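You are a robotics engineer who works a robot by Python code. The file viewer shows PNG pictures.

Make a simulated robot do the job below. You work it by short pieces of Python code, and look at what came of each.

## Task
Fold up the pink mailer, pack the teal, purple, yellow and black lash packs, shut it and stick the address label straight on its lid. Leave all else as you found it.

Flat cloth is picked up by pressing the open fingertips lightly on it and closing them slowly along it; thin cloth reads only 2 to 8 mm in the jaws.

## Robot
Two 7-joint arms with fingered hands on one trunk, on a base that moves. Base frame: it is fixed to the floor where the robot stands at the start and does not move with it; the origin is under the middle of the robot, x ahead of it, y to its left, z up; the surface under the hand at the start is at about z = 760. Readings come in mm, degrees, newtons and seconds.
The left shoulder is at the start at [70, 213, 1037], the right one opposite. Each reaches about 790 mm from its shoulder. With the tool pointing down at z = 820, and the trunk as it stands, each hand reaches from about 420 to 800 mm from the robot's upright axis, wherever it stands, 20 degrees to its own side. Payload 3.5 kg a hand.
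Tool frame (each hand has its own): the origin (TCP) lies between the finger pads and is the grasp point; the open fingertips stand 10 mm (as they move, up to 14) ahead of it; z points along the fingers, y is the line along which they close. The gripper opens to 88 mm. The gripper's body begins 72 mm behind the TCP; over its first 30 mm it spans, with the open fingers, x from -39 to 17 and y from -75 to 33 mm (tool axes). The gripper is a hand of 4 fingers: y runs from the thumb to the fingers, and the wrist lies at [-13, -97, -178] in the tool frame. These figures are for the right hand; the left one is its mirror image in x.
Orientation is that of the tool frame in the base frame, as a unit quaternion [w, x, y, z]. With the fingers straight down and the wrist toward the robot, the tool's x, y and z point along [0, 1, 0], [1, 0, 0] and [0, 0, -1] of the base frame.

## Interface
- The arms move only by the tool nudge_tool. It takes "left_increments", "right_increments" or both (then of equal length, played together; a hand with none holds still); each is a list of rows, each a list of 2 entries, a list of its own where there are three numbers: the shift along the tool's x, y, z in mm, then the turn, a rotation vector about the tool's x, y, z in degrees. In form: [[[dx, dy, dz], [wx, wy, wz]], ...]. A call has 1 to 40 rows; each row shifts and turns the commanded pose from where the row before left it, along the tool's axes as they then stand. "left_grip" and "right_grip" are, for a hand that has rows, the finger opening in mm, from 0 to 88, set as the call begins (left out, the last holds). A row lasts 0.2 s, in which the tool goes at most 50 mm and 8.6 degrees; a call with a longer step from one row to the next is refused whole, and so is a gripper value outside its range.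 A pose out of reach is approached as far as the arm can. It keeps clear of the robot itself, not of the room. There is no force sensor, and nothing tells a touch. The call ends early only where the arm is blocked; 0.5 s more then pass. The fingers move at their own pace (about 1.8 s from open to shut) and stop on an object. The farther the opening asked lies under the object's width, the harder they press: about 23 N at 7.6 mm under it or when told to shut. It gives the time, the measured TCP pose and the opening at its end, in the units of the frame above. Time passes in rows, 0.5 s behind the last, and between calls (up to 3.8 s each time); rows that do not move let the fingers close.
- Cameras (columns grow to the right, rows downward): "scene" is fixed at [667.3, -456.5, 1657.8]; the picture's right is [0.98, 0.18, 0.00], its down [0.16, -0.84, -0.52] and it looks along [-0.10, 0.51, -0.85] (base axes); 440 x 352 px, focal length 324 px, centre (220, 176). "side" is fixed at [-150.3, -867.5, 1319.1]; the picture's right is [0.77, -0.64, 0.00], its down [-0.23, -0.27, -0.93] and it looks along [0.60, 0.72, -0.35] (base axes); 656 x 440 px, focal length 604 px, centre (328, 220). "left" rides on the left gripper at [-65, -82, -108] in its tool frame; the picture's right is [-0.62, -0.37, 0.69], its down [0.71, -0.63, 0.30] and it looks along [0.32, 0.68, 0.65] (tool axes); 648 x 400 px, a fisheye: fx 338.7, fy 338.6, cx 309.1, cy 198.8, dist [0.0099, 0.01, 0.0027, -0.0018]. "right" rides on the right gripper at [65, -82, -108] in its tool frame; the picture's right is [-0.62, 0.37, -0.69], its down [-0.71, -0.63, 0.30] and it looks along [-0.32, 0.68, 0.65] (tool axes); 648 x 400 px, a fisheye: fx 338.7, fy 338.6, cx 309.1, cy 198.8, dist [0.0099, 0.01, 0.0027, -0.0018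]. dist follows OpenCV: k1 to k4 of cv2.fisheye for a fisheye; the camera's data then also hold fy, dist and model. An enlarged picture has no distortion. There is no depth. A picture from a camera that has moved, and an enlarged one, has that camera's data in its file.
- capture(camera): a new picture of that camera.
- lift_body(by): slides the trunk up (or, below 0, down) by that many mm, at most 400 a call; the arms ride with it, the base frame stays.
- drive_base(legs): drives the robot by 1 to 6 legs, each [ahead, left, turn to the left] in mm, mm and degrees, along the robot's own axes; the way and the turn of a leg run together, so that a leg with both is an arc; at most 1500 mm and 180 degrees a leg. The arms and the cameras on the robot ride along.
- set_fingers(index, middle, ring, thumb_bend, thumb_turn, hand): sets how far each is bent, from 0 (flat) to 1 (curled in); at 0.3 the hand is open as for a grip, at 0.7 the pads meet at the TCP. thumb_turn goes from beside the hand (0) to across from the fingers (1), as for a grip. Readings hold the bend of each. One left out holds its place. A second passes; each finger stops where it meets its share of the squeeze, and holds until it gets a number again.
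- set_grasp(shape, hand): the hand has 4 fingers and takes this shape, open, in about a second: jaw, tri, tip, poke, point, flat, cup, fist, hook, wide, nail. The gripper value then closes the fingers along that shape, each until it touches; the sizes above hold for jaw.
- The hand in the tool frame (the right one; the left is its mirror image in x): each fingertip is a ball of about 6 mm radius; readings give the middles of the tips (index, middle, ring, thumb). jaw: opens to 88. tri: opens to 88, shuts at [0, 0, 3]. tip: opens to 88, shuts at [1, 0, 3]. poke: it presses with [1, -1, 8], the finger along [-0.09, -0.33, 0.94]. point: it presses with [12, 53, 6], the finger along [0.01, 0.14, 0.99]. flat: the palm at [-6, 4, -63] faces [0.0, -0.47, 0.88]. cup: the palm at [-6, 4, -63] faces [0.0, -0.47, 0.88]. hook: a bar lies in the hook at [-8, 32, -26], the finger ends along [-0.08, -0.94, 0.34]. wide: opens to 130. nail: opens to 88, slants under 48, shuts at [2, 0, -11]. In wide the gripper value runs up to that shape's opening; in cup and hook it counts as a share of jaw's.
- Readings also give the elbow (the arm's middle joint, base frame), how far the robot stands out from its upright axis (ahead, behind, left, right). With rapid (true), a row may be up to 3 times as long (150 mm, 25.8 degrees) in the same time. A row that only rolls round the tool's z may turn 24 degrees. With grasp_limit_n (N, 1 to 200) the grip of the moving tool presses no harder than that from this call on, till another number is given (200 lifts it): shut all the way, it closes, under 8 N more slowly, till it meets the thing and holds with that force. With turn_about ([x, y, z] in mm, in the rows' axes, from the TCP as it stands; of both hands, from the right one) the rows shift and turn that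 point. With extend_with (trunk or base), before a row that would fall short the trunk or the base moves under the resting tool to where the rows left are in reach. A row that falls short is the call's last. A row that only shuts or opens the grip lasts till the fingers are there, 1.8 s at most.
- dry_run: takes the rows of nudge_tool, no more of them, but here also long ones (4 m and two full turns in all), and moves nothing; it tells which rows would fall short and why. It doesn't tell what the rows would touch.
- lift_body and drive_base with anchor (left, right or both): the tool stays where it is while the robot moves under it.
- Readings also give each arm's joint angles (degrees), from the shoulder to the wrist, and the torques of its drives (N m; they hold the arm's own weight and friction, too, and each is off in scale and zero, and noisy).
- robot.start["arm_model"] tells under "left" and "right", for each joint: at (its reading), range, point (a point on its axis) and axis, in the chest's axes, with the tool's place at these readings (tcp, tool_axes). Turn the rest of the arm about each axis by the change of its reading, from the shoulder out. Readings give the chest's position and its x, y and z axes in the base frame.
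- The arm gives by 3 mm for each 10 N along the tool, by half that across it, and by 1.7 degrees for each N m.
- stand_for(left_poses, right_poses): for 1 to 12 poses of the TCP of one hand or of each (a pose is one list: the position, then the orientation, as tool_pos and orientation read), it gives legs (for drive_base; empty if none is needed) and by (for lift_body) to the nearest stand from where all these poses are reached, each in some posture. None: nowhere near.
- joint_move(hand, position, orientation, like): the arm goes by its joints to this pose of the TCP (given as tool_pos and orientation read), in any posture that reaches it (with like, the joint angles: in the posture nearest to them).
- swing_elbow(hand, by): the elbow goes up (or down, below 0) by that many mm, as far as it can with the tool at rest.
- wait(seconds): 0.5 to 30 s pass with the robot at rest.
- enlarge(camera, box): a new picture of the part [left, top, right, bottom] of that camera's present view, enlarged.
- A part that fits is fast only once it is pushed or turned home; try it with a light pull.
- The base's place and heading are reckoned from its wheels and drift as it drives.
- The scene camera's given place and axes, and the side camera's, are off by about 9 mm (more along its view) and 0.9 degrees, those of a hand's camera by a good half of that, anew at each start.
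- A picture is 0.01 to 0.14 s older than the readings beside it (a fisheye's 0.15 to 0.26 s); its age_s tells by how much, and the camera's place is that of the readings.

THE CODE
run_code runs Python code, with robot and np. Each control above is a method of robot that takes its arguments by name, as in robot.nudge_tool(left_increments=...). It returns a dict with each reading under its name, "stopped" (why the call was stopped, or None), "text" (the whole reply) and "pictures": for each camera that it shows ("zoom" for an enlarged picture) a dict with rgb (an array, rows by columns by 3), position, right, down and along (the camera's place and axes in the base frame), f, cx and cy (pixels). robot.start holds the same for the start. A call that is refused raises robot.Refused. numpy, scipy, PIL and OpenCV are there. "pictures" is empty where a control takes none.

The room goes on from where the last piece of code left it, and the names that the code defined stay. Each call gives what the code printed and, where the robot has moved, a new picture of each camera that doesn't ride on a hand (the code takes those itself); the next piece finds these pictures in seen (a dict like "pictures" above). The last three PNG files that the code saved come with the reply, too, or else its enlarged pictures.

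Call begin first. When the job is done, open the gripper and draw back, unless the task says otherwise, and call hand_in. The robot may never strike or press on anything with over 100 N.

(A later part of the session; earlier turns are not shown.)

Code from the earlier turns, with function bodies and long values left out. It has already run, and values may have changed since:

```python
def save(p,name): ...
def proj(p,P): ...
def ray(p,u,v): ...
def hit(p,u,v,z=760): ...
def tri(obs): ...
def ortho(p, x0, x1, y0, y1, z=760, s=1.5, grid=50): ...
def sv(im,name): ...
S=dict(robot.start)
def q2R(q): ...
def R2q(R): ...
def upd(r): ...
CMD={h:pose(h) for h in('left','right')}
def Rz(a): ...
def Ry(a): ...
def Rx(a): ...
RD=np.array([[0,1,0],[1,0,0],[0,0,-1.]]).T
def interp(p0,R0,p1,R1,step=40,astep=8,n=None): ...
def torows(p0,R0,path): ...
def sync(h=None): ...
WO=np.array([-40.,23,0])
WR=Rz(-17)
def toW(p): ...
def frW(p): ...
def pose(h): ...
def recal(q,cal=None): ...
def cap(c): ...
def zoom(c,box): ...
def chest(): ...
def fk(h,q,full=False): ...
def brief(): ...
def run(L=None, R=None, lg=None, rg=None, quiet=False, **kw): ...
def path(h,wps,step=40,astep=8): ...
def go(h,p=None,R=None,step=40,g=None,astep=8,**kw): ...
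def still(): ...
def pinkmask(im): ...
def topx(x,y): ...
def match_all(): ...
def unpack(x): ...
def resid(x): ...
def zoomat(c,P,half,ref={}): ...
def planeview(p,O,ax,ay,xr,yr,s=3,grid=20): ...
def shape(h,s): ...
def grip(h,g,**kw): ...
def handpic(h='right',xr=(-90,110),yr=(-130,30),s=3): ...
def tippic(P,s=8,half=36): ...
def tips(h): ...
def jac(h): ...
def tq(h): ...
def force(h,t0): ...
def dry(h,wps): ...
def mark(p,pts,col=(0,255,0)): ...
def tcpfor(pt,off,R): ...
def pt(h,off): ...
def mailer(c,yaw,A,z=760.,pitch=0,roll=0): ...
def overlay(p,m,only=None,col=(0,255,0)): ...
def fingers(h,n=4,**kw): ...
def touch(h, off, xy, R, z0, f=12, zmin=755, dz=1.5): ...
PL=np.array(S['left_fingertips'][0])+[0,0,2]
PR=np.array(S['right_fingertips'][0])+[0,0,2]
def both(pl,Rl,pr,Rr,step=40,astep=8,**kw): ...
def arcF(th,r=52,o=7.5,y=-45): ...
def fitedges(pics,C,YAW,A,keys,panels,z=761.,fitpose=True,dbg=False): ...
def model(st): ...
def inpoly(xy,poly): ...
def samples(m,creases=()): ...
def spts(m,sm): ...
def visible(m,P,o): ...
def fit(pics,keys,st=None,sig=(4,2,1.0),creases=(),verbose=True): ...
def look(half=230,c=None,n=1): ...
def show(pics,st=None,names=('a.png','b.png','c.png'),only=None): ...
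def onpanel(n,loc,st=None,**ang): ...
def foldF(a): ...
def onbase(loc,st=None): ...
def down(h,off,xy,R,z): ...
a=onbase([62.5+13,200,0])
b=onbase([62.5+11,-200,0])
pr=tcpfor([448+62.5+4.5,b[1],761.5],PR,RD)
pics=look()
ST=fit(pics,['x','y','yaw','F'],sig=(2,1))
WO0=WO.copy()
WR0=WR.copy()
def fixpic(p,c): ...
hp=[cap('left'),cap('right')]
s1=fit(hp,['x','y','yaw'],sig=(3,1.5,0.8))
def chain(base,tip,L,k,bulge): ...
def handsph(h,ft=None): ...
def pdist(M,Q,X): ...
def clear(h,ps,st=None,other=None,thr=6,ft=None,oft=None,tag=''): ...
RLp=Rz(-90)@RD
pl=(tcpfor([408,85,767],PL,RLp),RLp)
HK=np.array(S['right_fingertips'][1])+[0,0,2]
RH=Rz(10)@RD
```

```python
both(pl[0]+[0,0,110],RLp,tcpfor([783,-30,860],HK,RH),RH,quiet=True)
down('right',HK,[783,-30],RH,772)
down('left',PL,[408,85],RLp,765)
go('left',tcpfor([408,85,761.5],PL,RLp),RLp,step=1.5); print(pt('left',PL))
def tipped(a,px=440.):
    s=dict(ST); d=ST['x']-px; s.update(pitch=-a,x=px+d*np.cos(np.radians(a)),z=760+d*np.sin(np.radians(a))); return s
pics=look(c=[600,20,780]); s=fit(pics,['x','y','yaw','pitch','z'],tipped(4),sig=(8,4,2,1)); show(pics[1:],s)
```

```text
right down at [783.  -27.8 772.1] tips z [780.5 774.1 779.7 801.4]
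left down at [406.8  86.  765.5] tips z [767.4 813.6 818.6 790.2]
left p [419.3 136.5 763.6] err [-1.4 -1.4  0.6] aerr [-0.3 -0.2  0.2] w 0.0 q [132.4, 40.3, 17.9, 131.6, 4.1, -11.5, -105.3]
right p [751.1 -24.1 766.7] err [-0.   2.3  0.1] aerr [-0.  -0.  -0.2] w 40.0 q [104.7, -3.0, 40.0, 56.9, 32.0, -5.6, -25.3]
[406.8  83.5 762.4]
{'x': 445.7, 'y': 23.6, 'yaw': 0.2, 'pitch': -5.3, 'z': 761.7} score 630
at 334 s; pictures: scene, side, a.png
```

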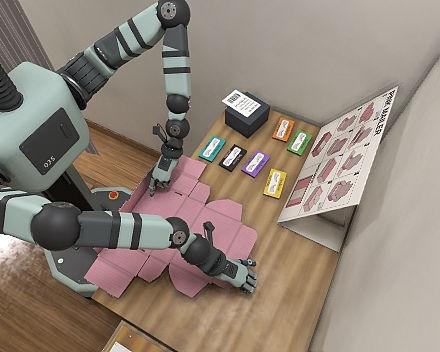

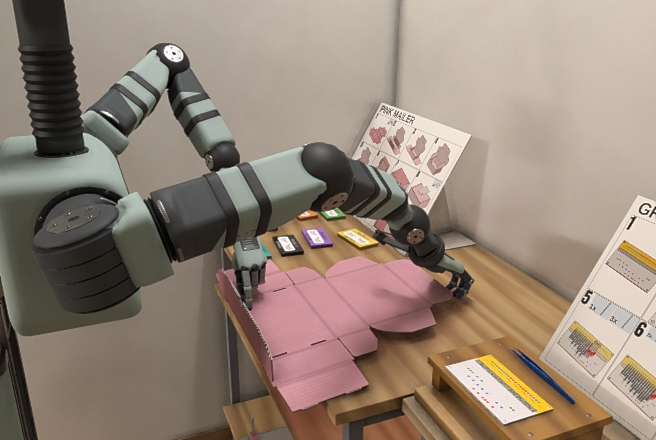

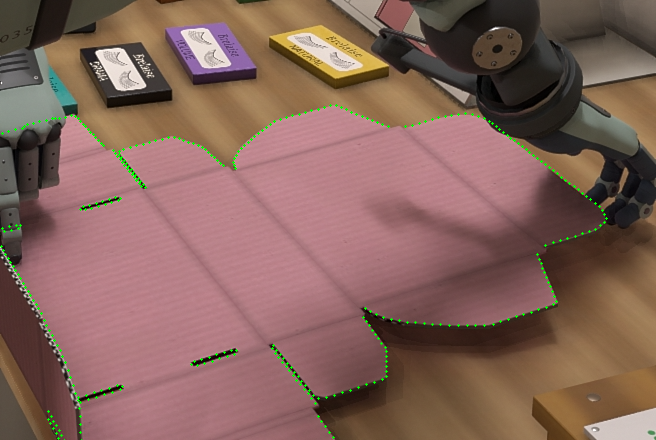

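```python
go('right',tcpfor([783,-27,769],HK,RH),RH,quiet=True); go('right',tcpfor([749,-27,769],HK,RH),RH,step=6,quiet=True)
go('left',tcpfor([408,85,770],PL,RLp),RLp,step=1.5,quiet=True); go('left',tcpfor([420,100,880],PL,RLp),RLp,quiet=True)
shape('left','jaw'); upd(robot.wait(seconds=2))
pics=look(c=[600,20,780]); s=fit(pics,['x','y','yaw','pitch','z','T'],dict(s,pitch=-4),sig=(6,3,1.2)); show(pics[1:],s)
RL=Rz(-30)@RD
ST.update(x=s['x'],y=s['y'],yaw=s['yaw'])
pl=(tcpfor([672,48,769],S['left_fingertips'][1],RL),RL); print(pl[0])
def foldT(a,r=46,o=8): return tcpfor(onpanel('T',[r,-52,-o],T=a),HK,RH),RH
for a in(25,45,70,90,105):
    clear('right',foldT(a),dict(ST,T=a),other=pl,tag=a); clear('left',pl,dict(ST,T=a),other=foldT(a),tag=a)
dry('left',[(pl[0]+[0,0,80],RL),pl])
```

```text
{'x': 435.1, 'y': 25.3, 'yaw': -0.5, 'pitch': -4.9, 'z': 760.8, 'T': -2.3} score 706
[624.6  65.  773.4]
25 right T:idx2 -7,idx1 -6,rng2 -5 | HANDS cam-palm 15
25 left lid:mid2 -0,idx2 2,th2 2 | table:mid2 2 | HANDS palm-cam 15
45 right T:idx2 -5,rng2 -5,idx1 -1 | HANDS cam-ring 23
45 left lid:mid2 -0,idx2 2,th2 2 | table:mid2 2 | HANDS ring-cam 23
70 right T:idx2 -6,rng2 -3,mid2 1 | HANDS cam-ring 21
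70 left lid:mid2 -0,idx2 2,th2 2 | table:mid2 2 | HANDS ring-cam 21
90 right T:idx2 -7,rng2 -1,mid2 0 | HANDS cam-ring 23
90 left lid:mid2 -0,idx2 2,th2 2 | T:rng1 2,rng2 3,rng0 5 | table:mid2 2 | HANDS ring-cam 23
105 right T:idx2 -5,rng2 0,mid2 1 | HANDS cam-cam 22
105 left lid:mid2 -0,idx2 2,th2 2 | T:rng0 -8,rng1 -8,rng2 -4 | table:mid2 2 | HANDS cam-cam 22
every row is in reach
left fingertips at the last pose, as now bent (base frame): [[604.0, -137.0, 772.0], [615.0, -128.0, 770.0], [625.0, -118.0, 774.0], [539.0, -60.0, 773.0]]
at 344 s; pictures: scene, side, a.png
```

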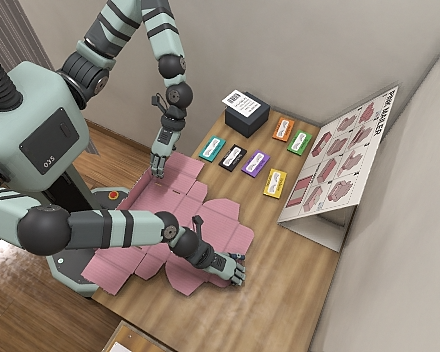

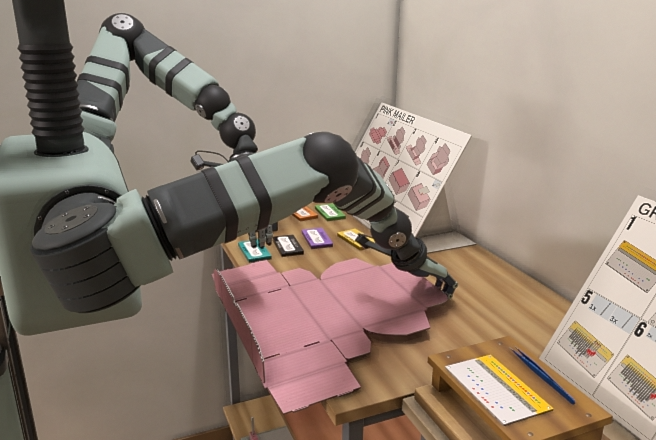

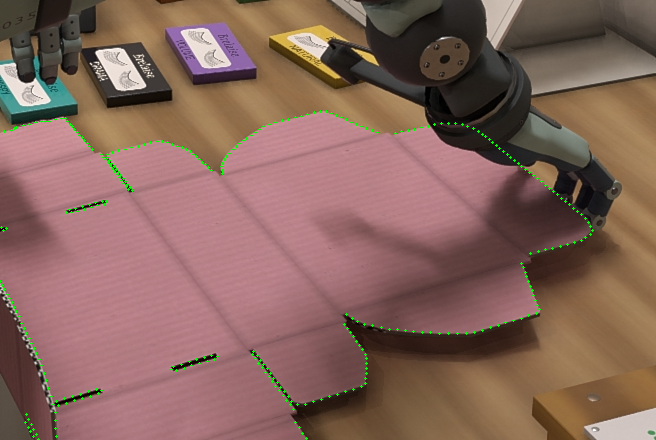

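```python
shape('left','point'); upd(robot.wait(seconds=2))
go('left',tcpfor([400,85,860],PL,RLp),RLp,quiet=True)
down('left',PL,[400,85],RLp,763)
go('left',tcpfor([400,85,759],PL,RLp),RLp,step=1.5,quiet=True); print(pt('left',PL))
fingers('right',index=0.58,middle=0.58,ring=0.56,n=1)
HK=np.array(S['right_fingertips'][:3]).mean(0)+[0,0,2]
pics=look(c=[600,20,780]); s=fit(pics,['x','y','yaw','pitch','z'],dict(s,pitch=-7,T=0,z=759.5),sig=(8,4,2,1))
print(onpanel('T',[57,-52,0],s)); 
RH=Ry(15)@RD
dry('right',[(tcpfor([750,-27,770],HK,RH),RH),(tcpfor([738,-27,770],HK,RH),RH)])
clear('right',(tcpfor([737,-27,770],HK,RH),RH),s)
save(zoomat('side',[745,-40,785],45),'a.png')
```

```text
left down at [400.   82.8 762.6] tips z [764.  811.5 815.3 786.1]
[399.6  82.8 760.5]
right [0.71, 0.69, 0.64, 0.75, 0.14] [[5.3, 12.8, -6.2], [-9.2, 11.8, -0.6], [-23.0, 16.7, -3.6], [42.5, 40.4, -34.7]]
{'x': 431.4, 'y': 25.7, 'yaw': -1.5, 'pitch': -5.4, 'z': 764.9} score 509
[744.5 -34.5 794.7]
every row is in reach
right fingertips at the last pose, as now bent (base frame): [[663.0, -204.0, 774.0], [656.0, -217.0, 770.0], [657.0, -232.0, 771.0], [706.0, -179.0, 795.0]]
 right table:mid2 3
at 355 s; pictures: scene, side, a.png
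```

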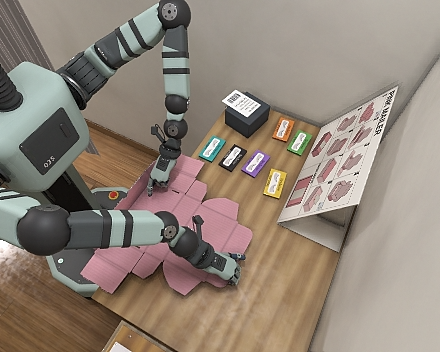

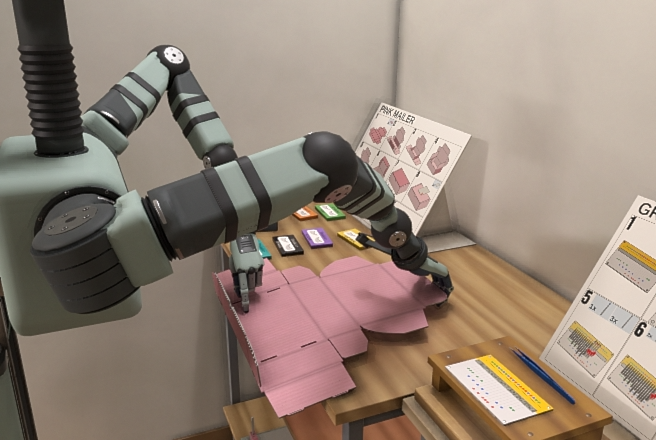

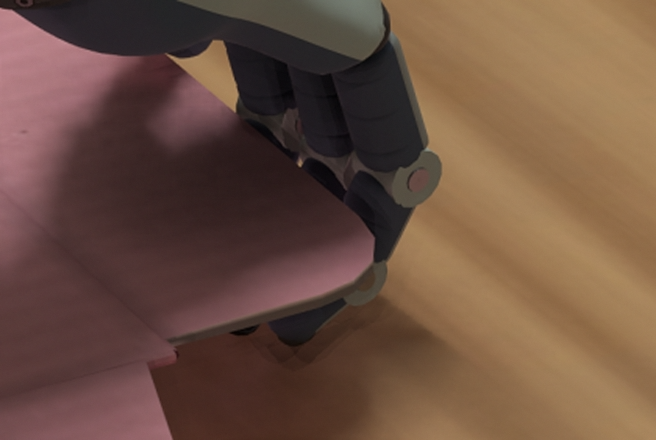

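```python
print(tips('right')); hp=pt('right',HK)
RH=Rz(5)@Ry(12)@RD
go('right',tcpfor([hp[0]-1,hp[1],769.5],HK,RH),RH,astep=3); print(tips('right'))
go('left',tcpfor([400,85,770],PL,RLp),RLp,step=1.5,quiet=True); go('left',tcpfor([410,100,880],PL,RLp),RLp,quiet=True)
shape('left','jaw'); upd(robot.wait(seconds=2))
pics=look(c=[600,20,780]); s=fit(pics,['x','y','yaw','pitch','z','T'],dict(s,pitch=-4,z=760),sig=(6,3,1.2)); save(zoomat('side',[745,-40,785],45),'a.png')
ST.update(x=s['x'],y=s['y'],yaw=s['yaw'])
RL=Rz(-25)@RD
pl=(tcpfor(onpanel('lid',[129-42,32,9]),S['left_fingertips'][1],RL),RL); print(pl[0])
def foldT(a,r=43,o=8): return tcpfor(onpanel('T',[r,-55,-o],T=a),HK,RH),RH
print(pt('right',HK),onpanel('T',[43,-55,-8],T=25))
for a in(25,45,70,90,105):
    clear('right',foldT(a),dict(ST,T=a),other=pl,tag=a)
clear('left',pl,dict(ST,T=a),other=foldT(a),tag=a);clear('left',pl,dict(ST,T=25),other=CMD['right'])
```

```text
[[730.  -15.3 771.8]
 [731.5 -29.7 766.2]
 [738.7 -42.5 769.2]
 [750.8  26.  800.4]]
left p [411.9 136.2 761.2] err [-0.8 -1.7  0.7] aerr [-0.2 -0.1 -0. ] w 0.5 q [131.4, 40.8, 18.5, 132.4, 4.7, -10.0, -105.8]
right p [719.8 -18.6 775. ] err [1.9 2.9 4.1] aerr [ 0.3 -0.1 -0.3] w 42.3 q [105.0, -7.4, 41.7, 49.8, 43.0, -20.1, -23.7]
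[[735.7 -12.4 767.2]
 [738.4 -28.5 767.6]
 [743.1 -40.3 770. ]
 [762.8  27.5 800.9]]
{'x': 414.6, 'y': 28.4, 'yaw': -3.1, 'pitch': -0.4, 'z': 760.8, 'T': -2.7} score 657
[584.3  61.3 772.3]
[734.1 -28.2 773. ] [712.5 -43.1 770.9]
25 right T:idx1 2,idx2 5 | table:mid2 -2
45 right 
70 right T:idx2 5
90 right T:idx2 2
105 right T:idx2 -0,mid2 5
105 left B:th2 2 | lid:mid2 -1,idx2 1,rng2 2 | table:mid2 2
 left B:th2 2 | lid:mid2 -1,idx2 1,rng2 2 | table:mid2 2
at 363 s; pictures: scene, side, a.png
```

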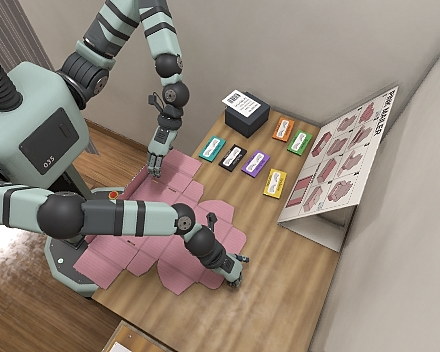

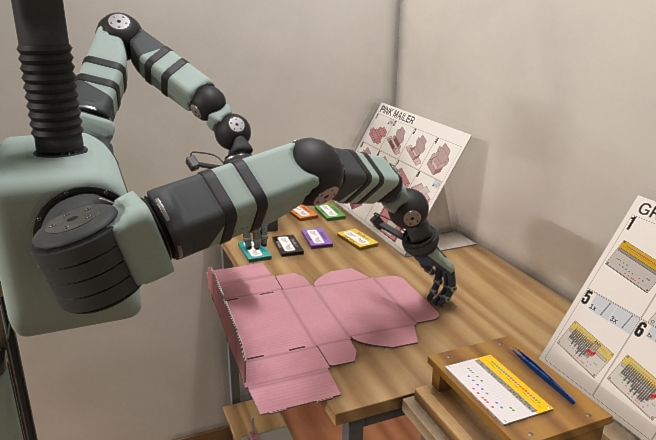

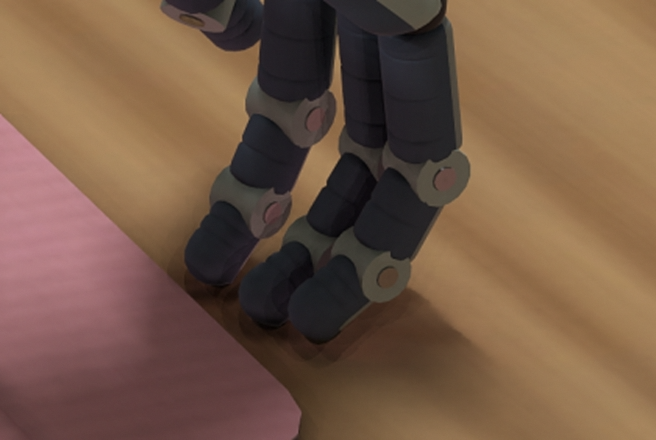

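```python
go('right',CMD['right'][0]+[8,0,15],quiet=True); go('right',[600,-130,930],RD,quiet=True)
shape('right','nail'); grip('right',46); fingers('right',index=0,middle=0,ring=0,n=5); still()
TB=np.array(S['right_fingertips'][3])+[0,0,2.0]
ps=cap('side'); pc=zoom('scene',[85,290,185,352]); pr=cap('right')
save(pc,'a.png'); save(pr,'b.png')
pics=look(c=[560,20,780]); ST=fit(pics,['x','y','yaw'],sig=(3,1.2))
```

```text
right [0.01, 0.0, 0.02, 0.38, 1.0] [[8.9, 80.1, -20.1], [-8.7, 89.4, -16.1], [-27.0, 80.6, -19.3], [-0.1, -28.9, -11.3]]
{'x': 414.9, 'y': 30.0, 'yaw': -3.1} score 687
at 374 s; pictures: scene, side, a.png, b.png
```

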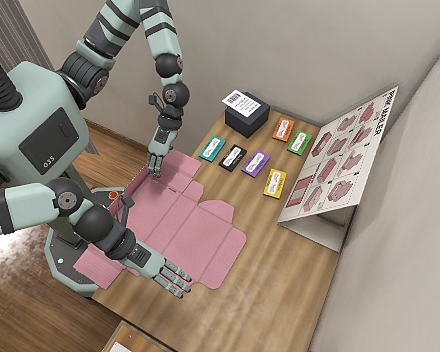

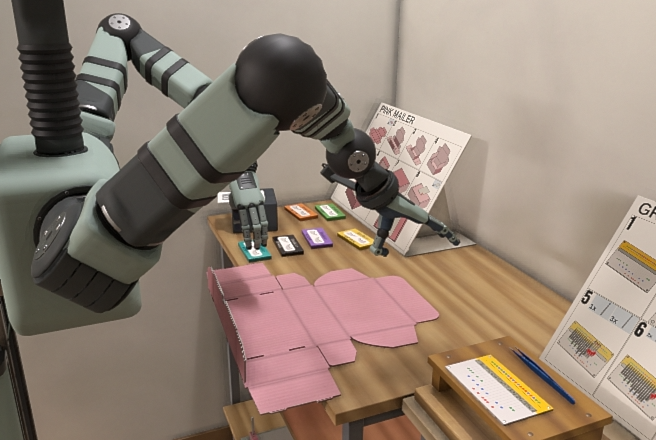

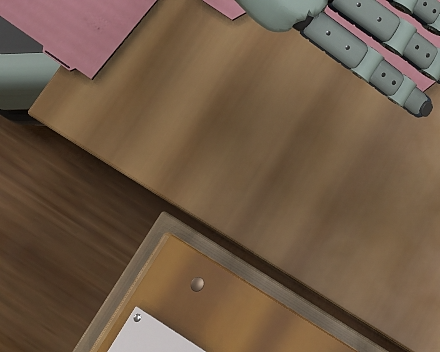

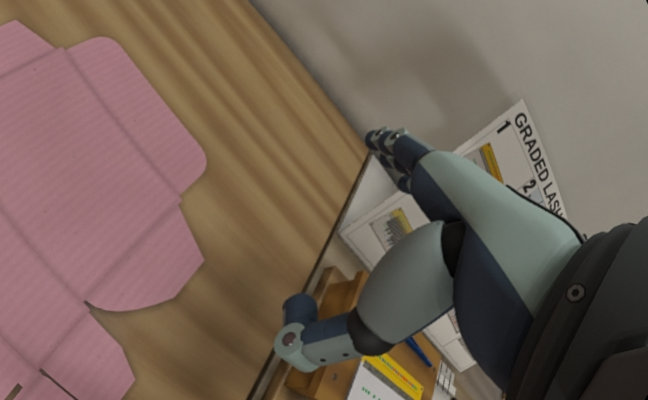

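```python
X,e=tri([(pc,169,232),(ps,428,358)]); print('stand corner',X,e, hit(ps,520,333,X[2]),hit(ps,612,418,X[2]))
print('other card',tri([(pr,521,98),(ps,640,196)]))
R2=Rz(70)@Ry(-15)@RD
a=onpanel('T',[30,-92.5+11,0]); print(a)
dry('right',[(tcpfor([a[0]-10,a[1]-32,850],TB,R2),R2),(tcpfor([a[0]-10,a[1]-32,769],TB,R2),R2),(tcpfor([a[0],a[1],769],TB,R2),R2)])
pl=(tcpfor(onpanel('lid',[129-40,12,9]),S['left_fingertips'][1],RL),RL); print(pl[0])
def foldT(a,r=36,o=8): return tcpfor(onpanel('T',[r,-92.5+11,-o],T=a),TB,R2),R2
for a in(25,45,70,90,105):
    clear('right',foldT(a),dict(ST,T=a),other=pl,tag=a)
print(foldT(25)[0]+R2@[-13,-97,-178])
```

```text
stand corner [ 575.5 -260.3  825. ] [1.2135605684977866, 1.213967765644138] [ 742.9 -257.2  825. ] [ 718.6 -459.2  825. ]
other card (array([ 944.9, -255.2, 1022.4]), [1.0015828852477158, 1.008429976223327])
[699.  -67.2 760. ]
every row is in reach
right fingertips at the last pose, as now bent (base frame): [[664.0, -157.0, 807.0], [684.0, -161.0, 806.0], [694.0, -178.0, 808.0], [609.0, -245.0, 770.0]]
[585.5  42.9 772.3]
25 right T:th1 -6,th2 -5 | table:th2 3
45 right T:th2 -5,th1 -5
70 right T:th2 -6,th1 -4
90 right T:th2 -5,th1 -4
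105 right T:th2 -4,th1 -4
[ 679.7 -174.8  913.3]
at 374 s; pictures: scene, side
```

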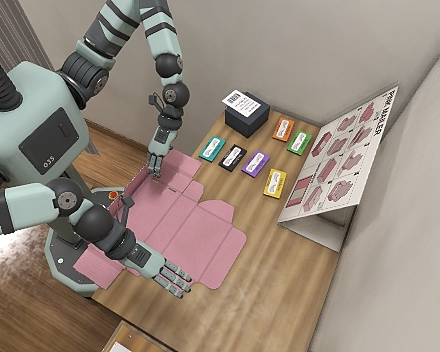

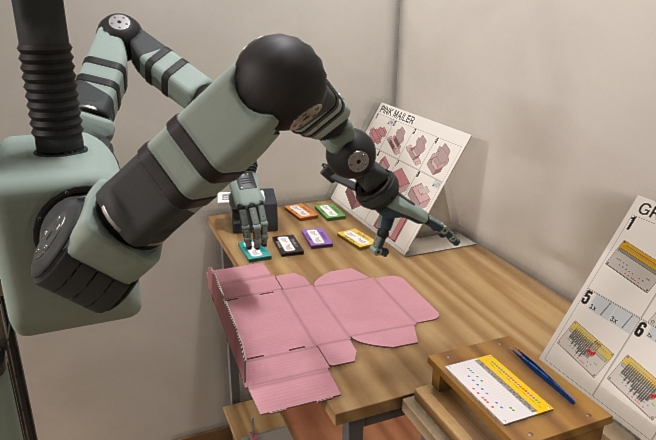

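```python
R2=Rz(78)@Ry(-25)@RD
def foldT(a,r=35,o=8): return tcpfor(onpanel('T',[r,-92.5+10,-o],T=a),TB,R2),R2
a=onpanel('T',[30,-92.5+10,0]); out=a+[-3,-26,0]
dry('right',[(tcpfor([out[0],out[1],850],TB,R2),R2),(tcpfor([out[0],out[1],769],TB,R2),R2),(tcpfor([a[0],a[1],769],TB,R2),R2)])
shape('left','point'); upd(robot.wait(seconds=2))
both(tcpfor([384,85,860],PL,RLp),RLp,tcpfor([out[0],out[1],850],TB,R2),R2)
down('right',TB,out,R2,770)
down('left',PL,[384,85],RLp,765)
go('left',tcpfor([384,85,759],PL,RLp),RLp,step=1.5,quiet=True); print(pt('left',PL))
pics=look(c=[560,20,780]); s=fit(pics,['x','y','yaw','pitch','z'],tipped(5.5),sig=(8,4,2,1))
print(onpanel('T',[30,-82.5,0],s)); show(pics[1:],s)
```

```text
every row is in reach
right fingertips at the last pose, as now bent (base frame): [[647.0, -159.0, 825.0], [667.0, -159.0, 825.0], [679.0, -175.0, 825.0], [608.0, -246.0, 770.0]]
left p [396.9 135.  862.4] err [ 0.2 -2.9  0.9] aerr [-0.1 -0.1  0.1] w 80.5 q [155.9, 44.3, 18.9, 139.8, 11.2, -22.8, -93.1]
right p [701.7 -65.2 853. ] err [-0.4 -0.4 -0.8] aerr [-0.1 -0.1 -0.2] w 95.4 q [101.5, 27.9, 51.2, 63.3, -9.6, -45.4, -84.0]
right down at [697.8 -93.2 770.7] tips z [826.5 826.8 826.5 772.6]
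left down at [384.   86.4 762.9] tips z [764.8 813.3 816.1 787.2]
[383.3  88.1 757.1]
{'x': 414.0, 'y': 28.3, 'yaw': -3.1, 'pitch': -9.1, 'z': 755.8} score 455
[694.5 -69.3 801.7]
at 388 s; pictures: scene, side, a.png
```

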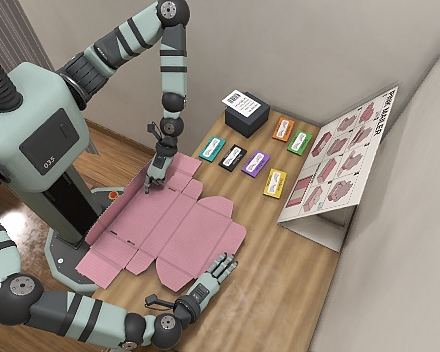

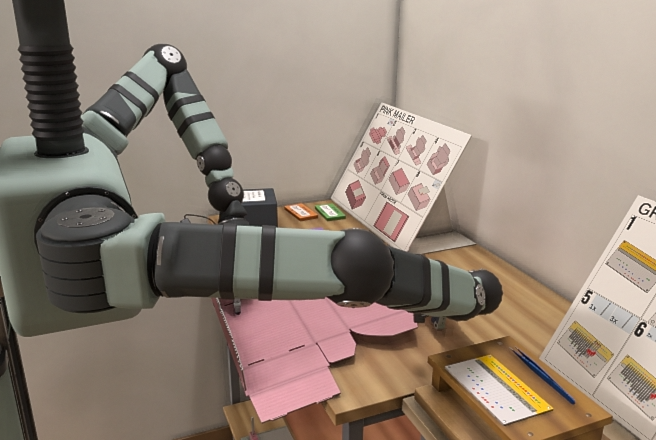

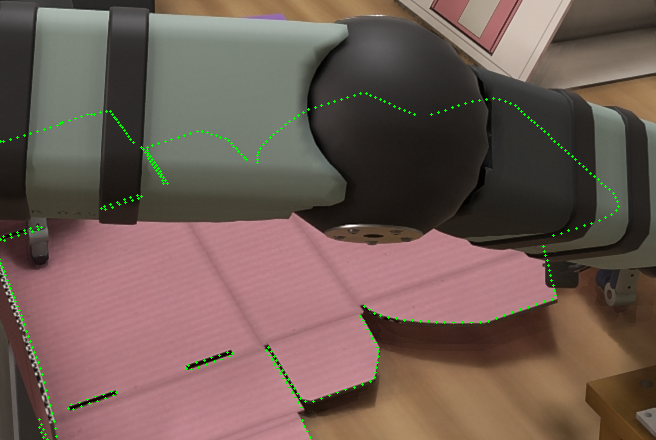

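```python
print('elbow',toW(S['right_elbow']))
go('left',tcpfor([384,85,763],PL,RLp),RLp,step=1.5,quiet=True); print(pt('left',PL))
s=fit([zoomat('side',[560,-40,780],130),cap('right')],['pitch','z'],dict(s,pitch=-5.5,z=757.5),sig=(6,3,1.2))
a=onpanel('T',[32,-92.5+10,0],s); print(a)
assert a[2]>779
go('right',tcpfor([a[0],a[1],769],TB,R2),R2,step=5,quiet=True); print(pt('right',TB))
go('left',tcpfor([384,85,771],PL,RLp),RLp,step=1.2,quiet=True); go('left',tcpfor([400,100,880],PL,RLp),RLp,quiet=True)
shape('left','jaw'); upd(robot.wait(seconds=2))
pics=[zoomat('scene',[560,20,770],230),cap('right')]; s=fit(pics,['x','y','yaw','pitch','z'],dict(s,pitch=-3.5,z=758.5),sig=(4,2,1)); show(pics,s)
```

```text
elbow [ 426.6 -315.1 1020.1]
[384.7  86.6 762.1]
{'pitch': -3.2, 'z': 759.3} score 321
[699.7 -69.6 775.3]
Traceback (most recent call last):
  File "code43", line 6, in <module>
    assert a[2]>779
           ^^^^^^^^
AssertionError
at 389 s; pictures: scene, side, 465_zoom.png
```

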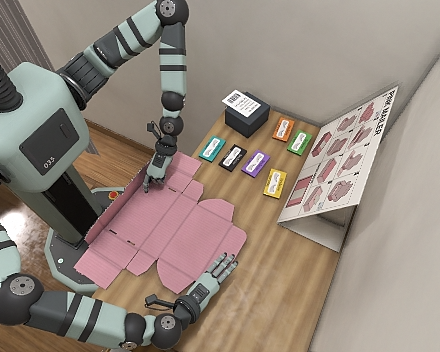

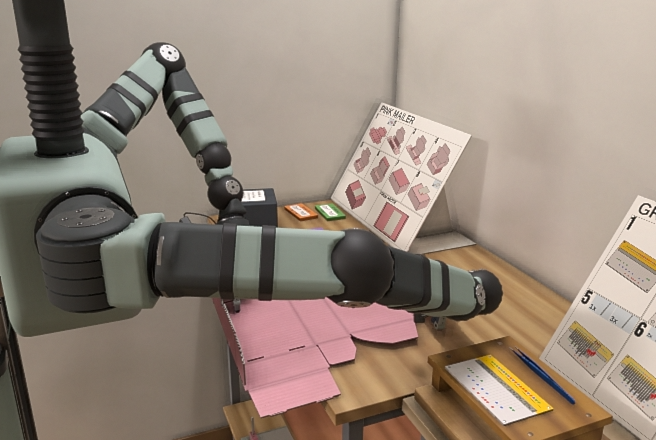

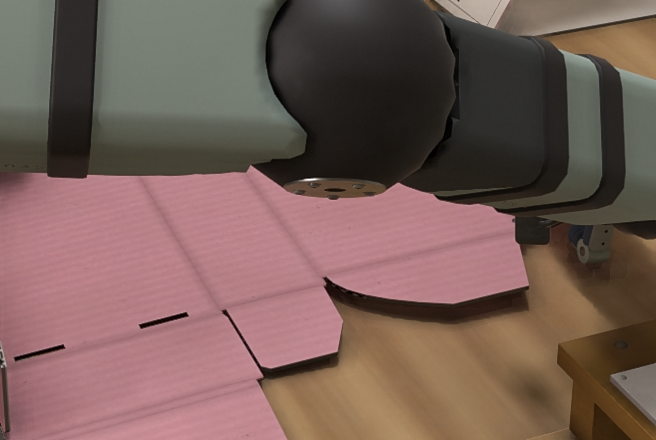

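```python
for zc in (761.2,760.2,759.4):
    go('left',tcpfor([384,85,zc],PL,RLp),RLp,step=1.5,quiet=True); print(pt('left',PL))
    s=fit([zoomat('side',[560,-40,780],130),cap('right')],['pitch','z'],dict(s,pitch=-5,z=758),sig=(6,3,1.2))
    a=onpanel('T',[32,-92.5+10,0],s); print(a)
    if a[2]>780: break
assert a[2]>779
go('right',tcpfor([a[0],a[1],769],TB,R2),R2,step=5,quiet=True); print(pt('right',TB))
go('left',tcpfor([384,85,771],PL,RLp),RLp,step=1.2,quiet=True); go('left',tcpfor([400,100,880],PL,RLp),RLp,quiet=True)
shape('left','jaw'); upd(robot.wait(seconds=2))
pics=[zoomat('scene',[560,20,770],230),cap('right')]; s=fit(pics,['x','y','yaw','pitch','z'],dict(s,pitch=-3.5,z=758.5),sig=(4,2,1)); show(pics[1:],s)
```

```text
[384.   88.2 760.1]
{'pitch': -4.8, 'z': 759.1} score 312
[699.2 -69.5 783.5]
[700.  -70.2 770.2]
{'x': 413.9, 'y': 28.3, 'yaw': -3.1, 'pitch': -4.0, 'z': 759.0} score 362
at 398 s; pictures: scene, side, a.png
```

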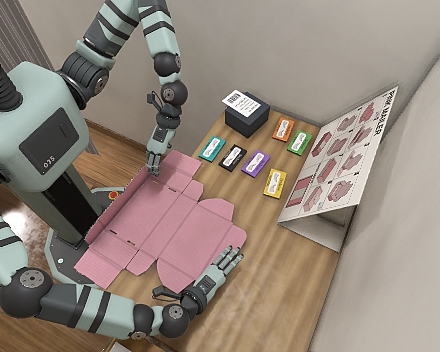

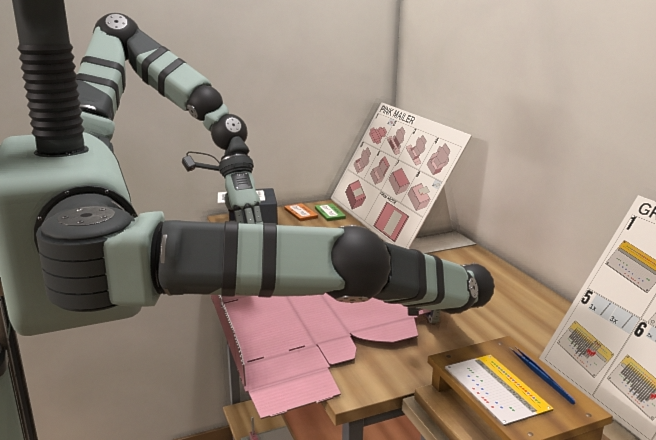

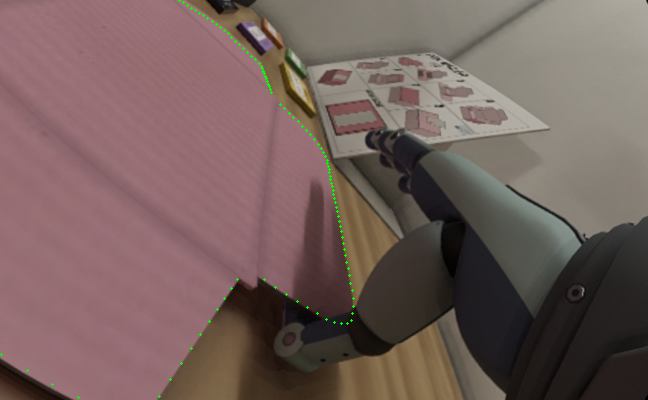

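```python
ST.update(x=s['x'],y=s['y'],yaw=s['yaw'])
RL=Rz(-18)@RD
LM=np.array(S['left_fingertips'][1])
a=onpanel('lid',[129-37,0,9]); pl=(tcpfor(a,LM,RL),RL)
def foldT(a,r=36,o=8): return tcpfor(onpanel('T',[r,-92.5+10,-o],T=a),TB,R2),R2
clear('left',pl,dict(ST,T=105),other=foldT(105)); clear('left',(pl[0]+[0,0,30],RL),dict(ST,T=25))
go('left',pl[0]+[0,0,110],RL,quiet=True); go('left',pl[0]+[0,0,26],RL,step=20,quiet=True); sync('left'); tl=tq('left'); tr=tq('right')
go('left',pl[0]+[0,0,-11],RL,step=4,quiet=True); print(force('left',tl),tips('left')[:,2],force('right',tr),pt('right',TB))
pics=[zoomat('scene',[600,20,770],200),cap('right')]; s=fit(pics,['x','y','yaw','T'],dict(ST,T=27),sig=(4,2,1)); show(pics[1:],s)
```

```text
left B:th2 2 | lid:idx2 -1,mid2 -0,rng2 3 | table:idx2 2
 left 
[-5.   2.4 27.3] [768.2 768.8 771.8 767.1] [-1.5 -2.9 -4.7] [699.6 -70.5 767.5]
{'x': 414.4, 'y': 28.3, 'yaw': -3.1, 'T': 25.4} score 277
at 407 s; pictures: scene, side, a.png
```

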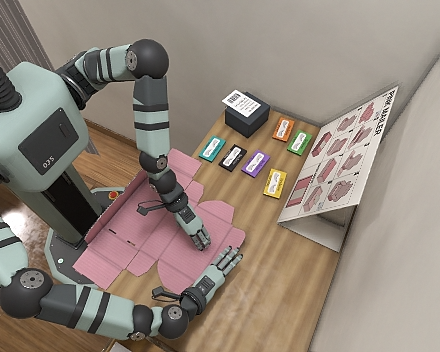

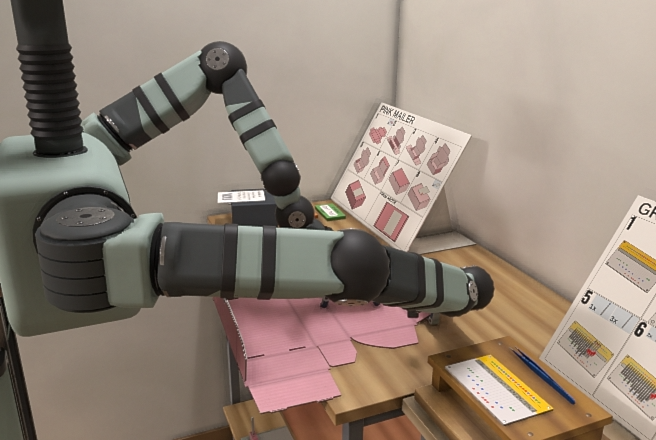

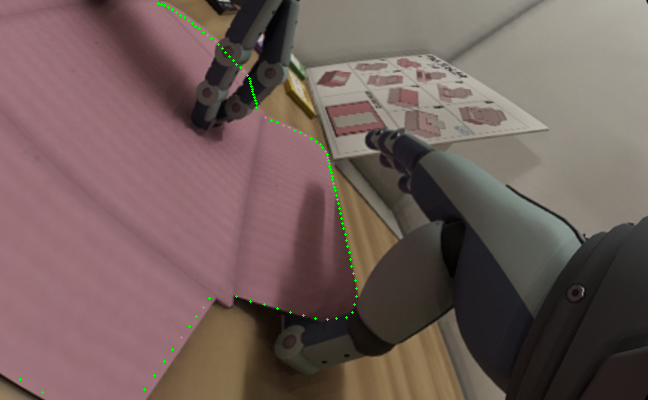

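```python
ST.update(x=s['x'],y=s['y'],yaw=s['yaw'])
for a0,a1 in [(30,54),(60,78)]:
    run(R=[foldT(a,o=6) for a in range(a0,a1+1,6)],quiet=True); print(a1,force('right',tr),pt('right',TB)-onpanel('T',[36,-82.5,-6],T=a1),S['right_fingertips'][3],force('left',tl))
    pics=[zoomat('scene',[600,20,770],200),cap('right')]; s=fit(pics,['x','y','yaw','T'],dict(s,T=a1-4),sig=(4,2,1))
show(pics[1:],s)
```

```text
54 [ 1.  -2.2 -3.7] [0.7 0.9 0.8] [-2.5, -30.4, -11.8] [-9.7  5.3 31.7]
{'x': 416.8, 'y': 26.2, 'yaw': -2.6, 'T': 57.6} score 288
78 [ 2.3 -1.3 -1.5] [ 1.9 -0.1  2.5] [-3.0, -29.5, -11.0] [-5.4  2.3 27.9]
{'x': 416.1, 'y': 27.3, 'yaw': -3.0, 'T': 76.1} score 283
at 411 s; pictures: scene, side, a.png
```

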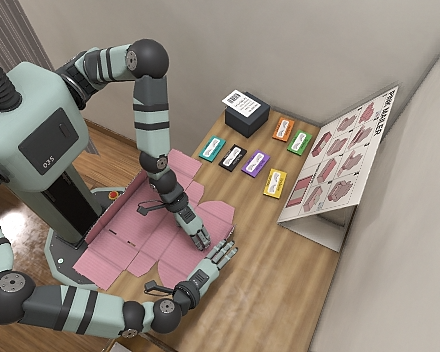

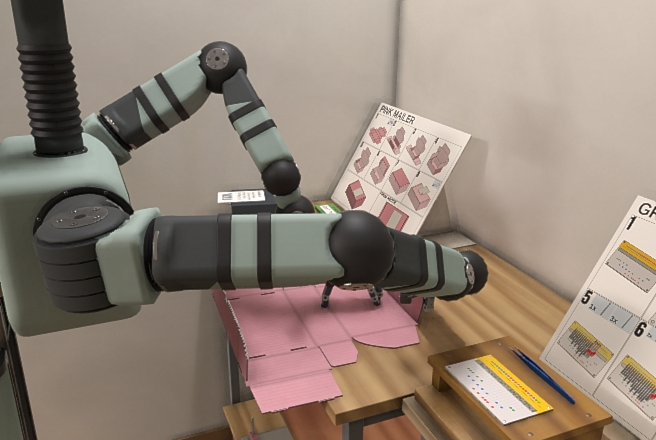

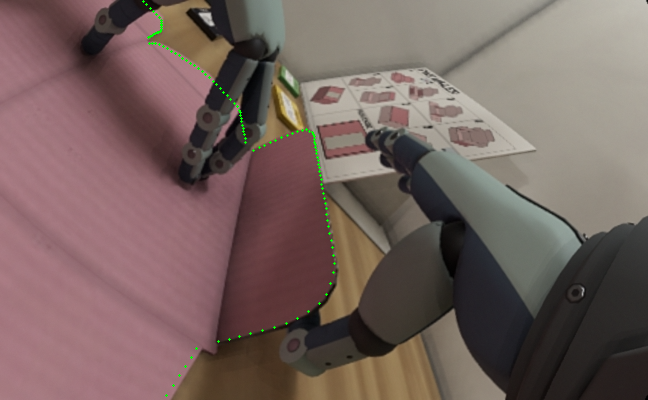

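```python
run(R=[foldT(a,o=6) for a in (84,90,96,101,106)],quiet=True); print(force('right',tr),S['right_fingertips'][3],force('left',tl))
pics=[zoomat('scene',[600,20,770],200),cap('right')]; s=fit(pics,['x','y','yaw','T'],dict(s,T=103),sig=(4,2,1))
run(R=[foldT(a,o=6) for a in range(98,41,-8)],quiet=True); still(); print(force('right',tr),S['right_fingertips'][3])
pics=[zoomat('scene',[600,20,770],200),cap('right')]; s=fit(pics,['x','y','yaw','T'],dict(s,T=70),sig=(6,3,1))
show(pics[1:],s)
```

```text
[ 3.3 -2.3  0.6] [-3.0, -29.5, -11.0] [-5.3  2.4 27.9]
{'x': 415.9, 'y': 27.3, 'yaw': -3.0, 'T': 102.3} score 311
[-1.2 -0.5  1.3] [-0.2, -29.9, -10.4]
{'x': 416.2, 'y': 27.4, 'yaw': -2.9, 'T': 69.8} score 281
at 419 s; pictures: scene, side, a.png
```

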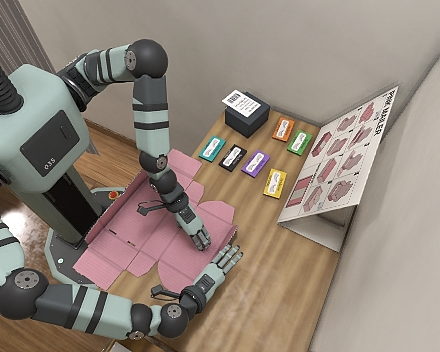

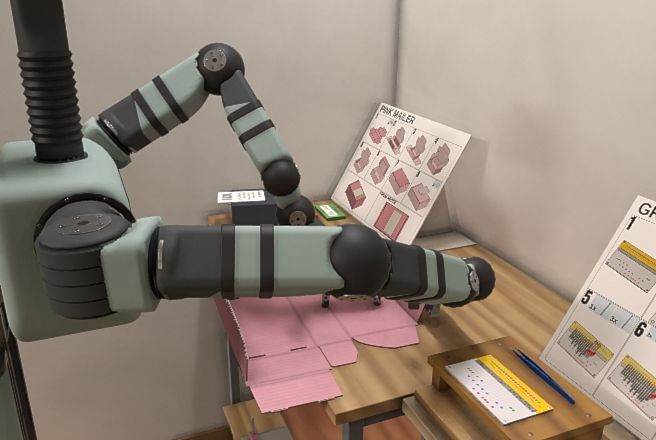

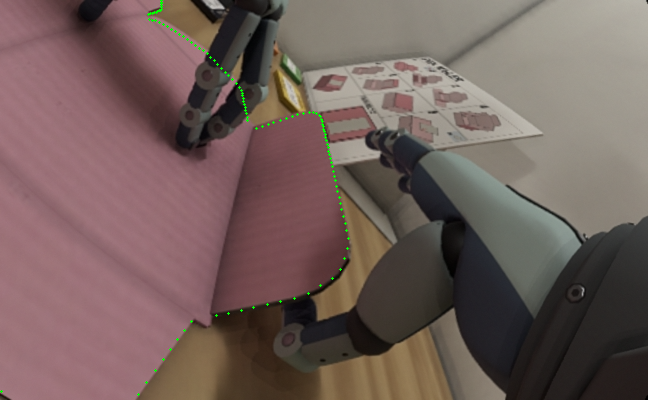

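```python
ST.update(x=s['x'],y=s['y'],yaw=s['yaw'],T=70)
go('right',CMD['right'][0]+[-2,-25,5],step=8,quiet=True)
go('left',CMD['left'][0]+[0,0,25],step=6,quiet=True)
both([540,230,900],Rz(-50)@RD,[660,-120,900],Rz(20)@RD,quiet=True)
shape('right','jaw'); grip('right',36); still(); print(S['right_fingertips'])
pics=look(c=[560,20,780]); ST=fit(pics,['x','y','yaw','T'],sig=(3,1.2))
RP=Rz(ST['yaw'])@Ry(8)@RD
g=onpanel('T',[38,-5,0]); print(g)
clear('right',(g,RP),thr=10)
dry('right',[(g+[10,0,60],RP),(g,RP),(g+[62,-5,0],Ry(8)@RD)])
```

```text
[[5.6, 24.3, 2.6], [-9.6, 24.2, 2.8], [-23.2, 24.1, -0.2], [0.0, -25.2, 2.6]]
{'x': 416.7, 'y': 28.1, 'yaw': -3.1, 'T': 69.7} score 775
[688.2   8.4 795.6]
 right 
every row is in reach
right fingertips at the last pose, as now bent (base frame): [[703.0, -196.0, 791.0], [699.0, -209.0, 791.0], [695.0, -222.0, 794.0], [655.0, -186.0, 799.0]]
at 432 s; pictures: scene, side, 506_zoom.png, 507_zoom.png
```

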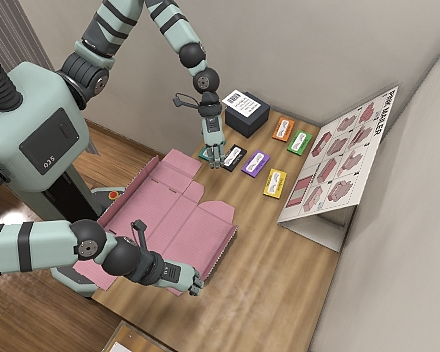

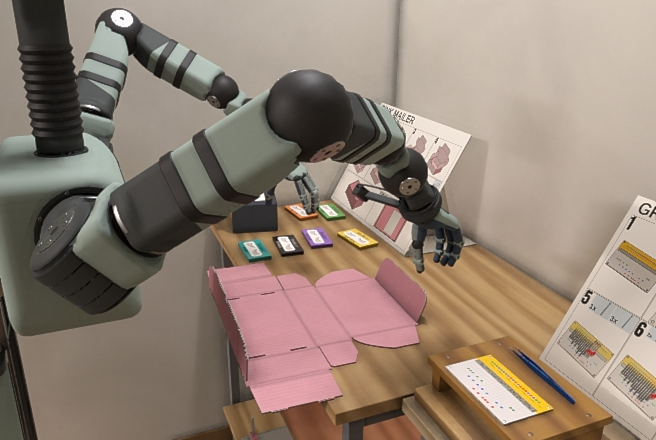

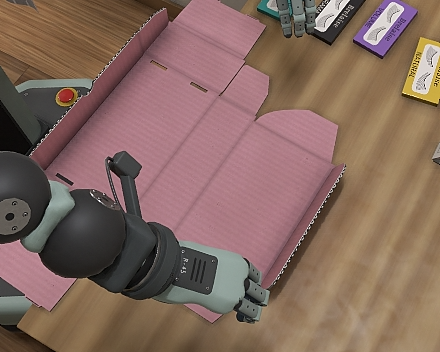

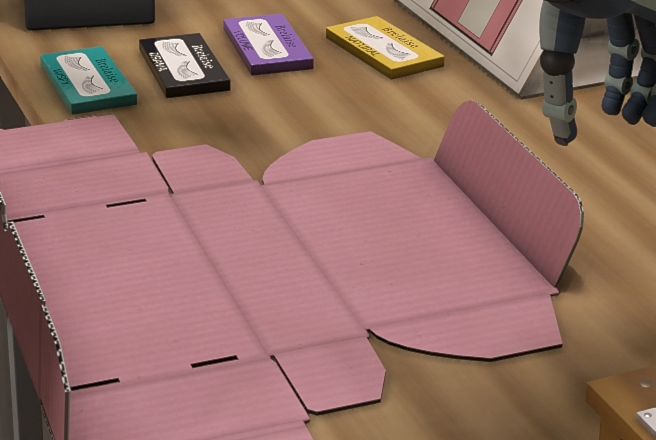

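```python
g=onpanel('T',[44,-3,0]); RP=Rz(ST['yaw'])@Ry(12)@RD
go('right',g+[12,0,60],RP,quiet=True); still(); sync('right'); go('right',g,RP,step=12,quiet=True)
grip('right',0,grasp_limit_n=20); print(S['right_grip_width'],S['right_fingertips'],pose('right')[0]-g)
RP=Ry(10)@RD
go('right',[g[0]+60,20,g[2]+1],RP,step=5)
pics=look(c=[600,20,780]); ST=fit(pics,['x','y','yaw','T'],dict(ST,x=476,y=23,yaw=0),sig=(8,4,2,1)); show(pics[1:])
```

```text
0.0 [[5.7, 2.4, 3.8], [-8.3, 4.0, 1.3], [-22.3, 3.8, 1.2], [-0.5, -7.0, 2.3]] [ 1.2 -1.7 -0.3]
left p [541.1 231.2 897.5] err [ 1.1  1.2 -2.5] aerr [-0.1 -0.3  0.2] w 81.6 q [159.4, 41.8, 7.9, 118.7, 9.2, -21.1, -69.9]
right p [752.2  20.3 803. ] err [1.8 0.3 0.7] aerr [-0.   0.6 -0.1] w 0.0 q [97.2, -23.5, 14.5, 20.7, 31.4, -45.7, -6.0]
{'x': 477.6, 'y': 38.4, 'yaw': -2.9, 'T': 72.0} score 724
at 443 s; pictures: scene, side, a.png
```

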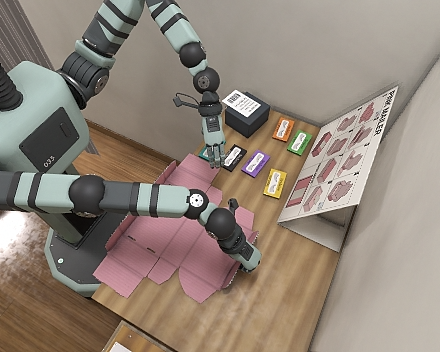

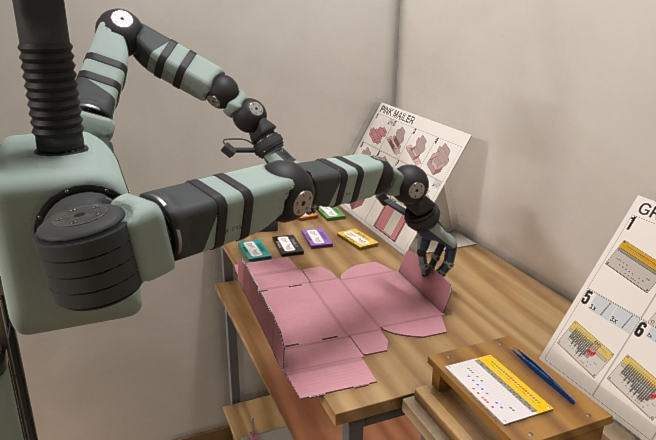

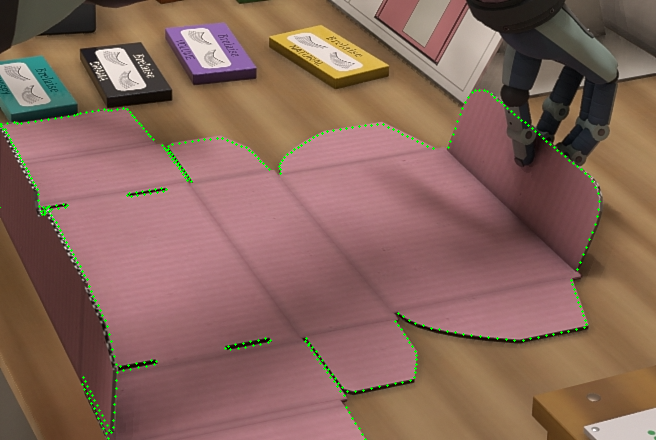

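```python
go('right',CMD['right'][0]+[-1,-16,0],RP,step=4,quiet=True)
pics=look(c=[600,20,780]); ST=fit(pics,['x','y','yaw','T'],dict(ST,y=24),sig=(8,4,2,1))
# pinch point in the flap frame
M=model(ST)['T'][0]; pin=(np.linalg.inv(M)@np.r_[pt('right',[0,-2,5]),1])[:3]; print(pin)
RL=Rz(-68)@RD
a=onbase([66.5-38,72,9]); pl=(tcpfor(a,LM,RL),RL)
def liftB(b):
    k=min(1,b/30); st=dict(ST,B=b,lid=14*k,T=ST['T']-6*k); lag=min(b*0.55,26)
    R=Ry(10-(b+8*k-lag))@RD
    return (tcpfor(onpanel('T',pin,st),[0,-2,5],R),R),st
for b in(0,30,55,72):
    ps,st=liftB(b); clear('left',pl,st,other=ps,thr=12,tag=b); print(ps[0],ps[0]+ps[1]@[-13,-97,-178])
dry('right',[liftB(b)[0] for b in range(0,73,8)])
```

```text
{'x': 477.2, 'y': 35.4, 'yaw': -5.9, 'T': 72.5} score 758
[40.2 -5.2  0. ]
0 left base:idx2 -1,mid2 -1,rng2 3 | OL:th2 1 | SL:th2 10 | table:idx2 2
[749.2   2.5 802.9] [684.6 -10.5 995.1]
30 left base:idx2 -1,mid2 -1,rng2 3 | OL:th2 1 | SL:th2 10 | table:idx2 2
[676.8   9.7 924.3] [ 546.2   -3.3 1079.4]
55 left base:idx2 -1,mid2 -1,rng2 3 | OL:th2 1 | SL:th2 10 | table:idx2 2
[596.   17.9 966. ] [ 428.8    4.9 1080.6]
72 left base:idx2 -1,mid2 -1,rng2 3 | OL:th2 1 | SL:th2 10 | table:idx2 2
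[533.8  24.2 972.6] [ 340.4   11.2 1033.3]
right hand would fall short: row 10 (row 10: the arm would meet the robot's body; short by 29.0 mm and 8.0 degrees; another posture of the arm reaches the last pose; with extend_with the robot looks for a place from which the rows are in reach)
right fingertips at the last pose, as now bent (base frame): [[484.0, -107.0, 973.0], [479.0, -121.0, 974.0], [473.0, -134.0, 975.0], [475.0, -109.0, 967.0]]
at 449 s; pictures: scene, side, 519_zoom.png, 520_zoom.png
```

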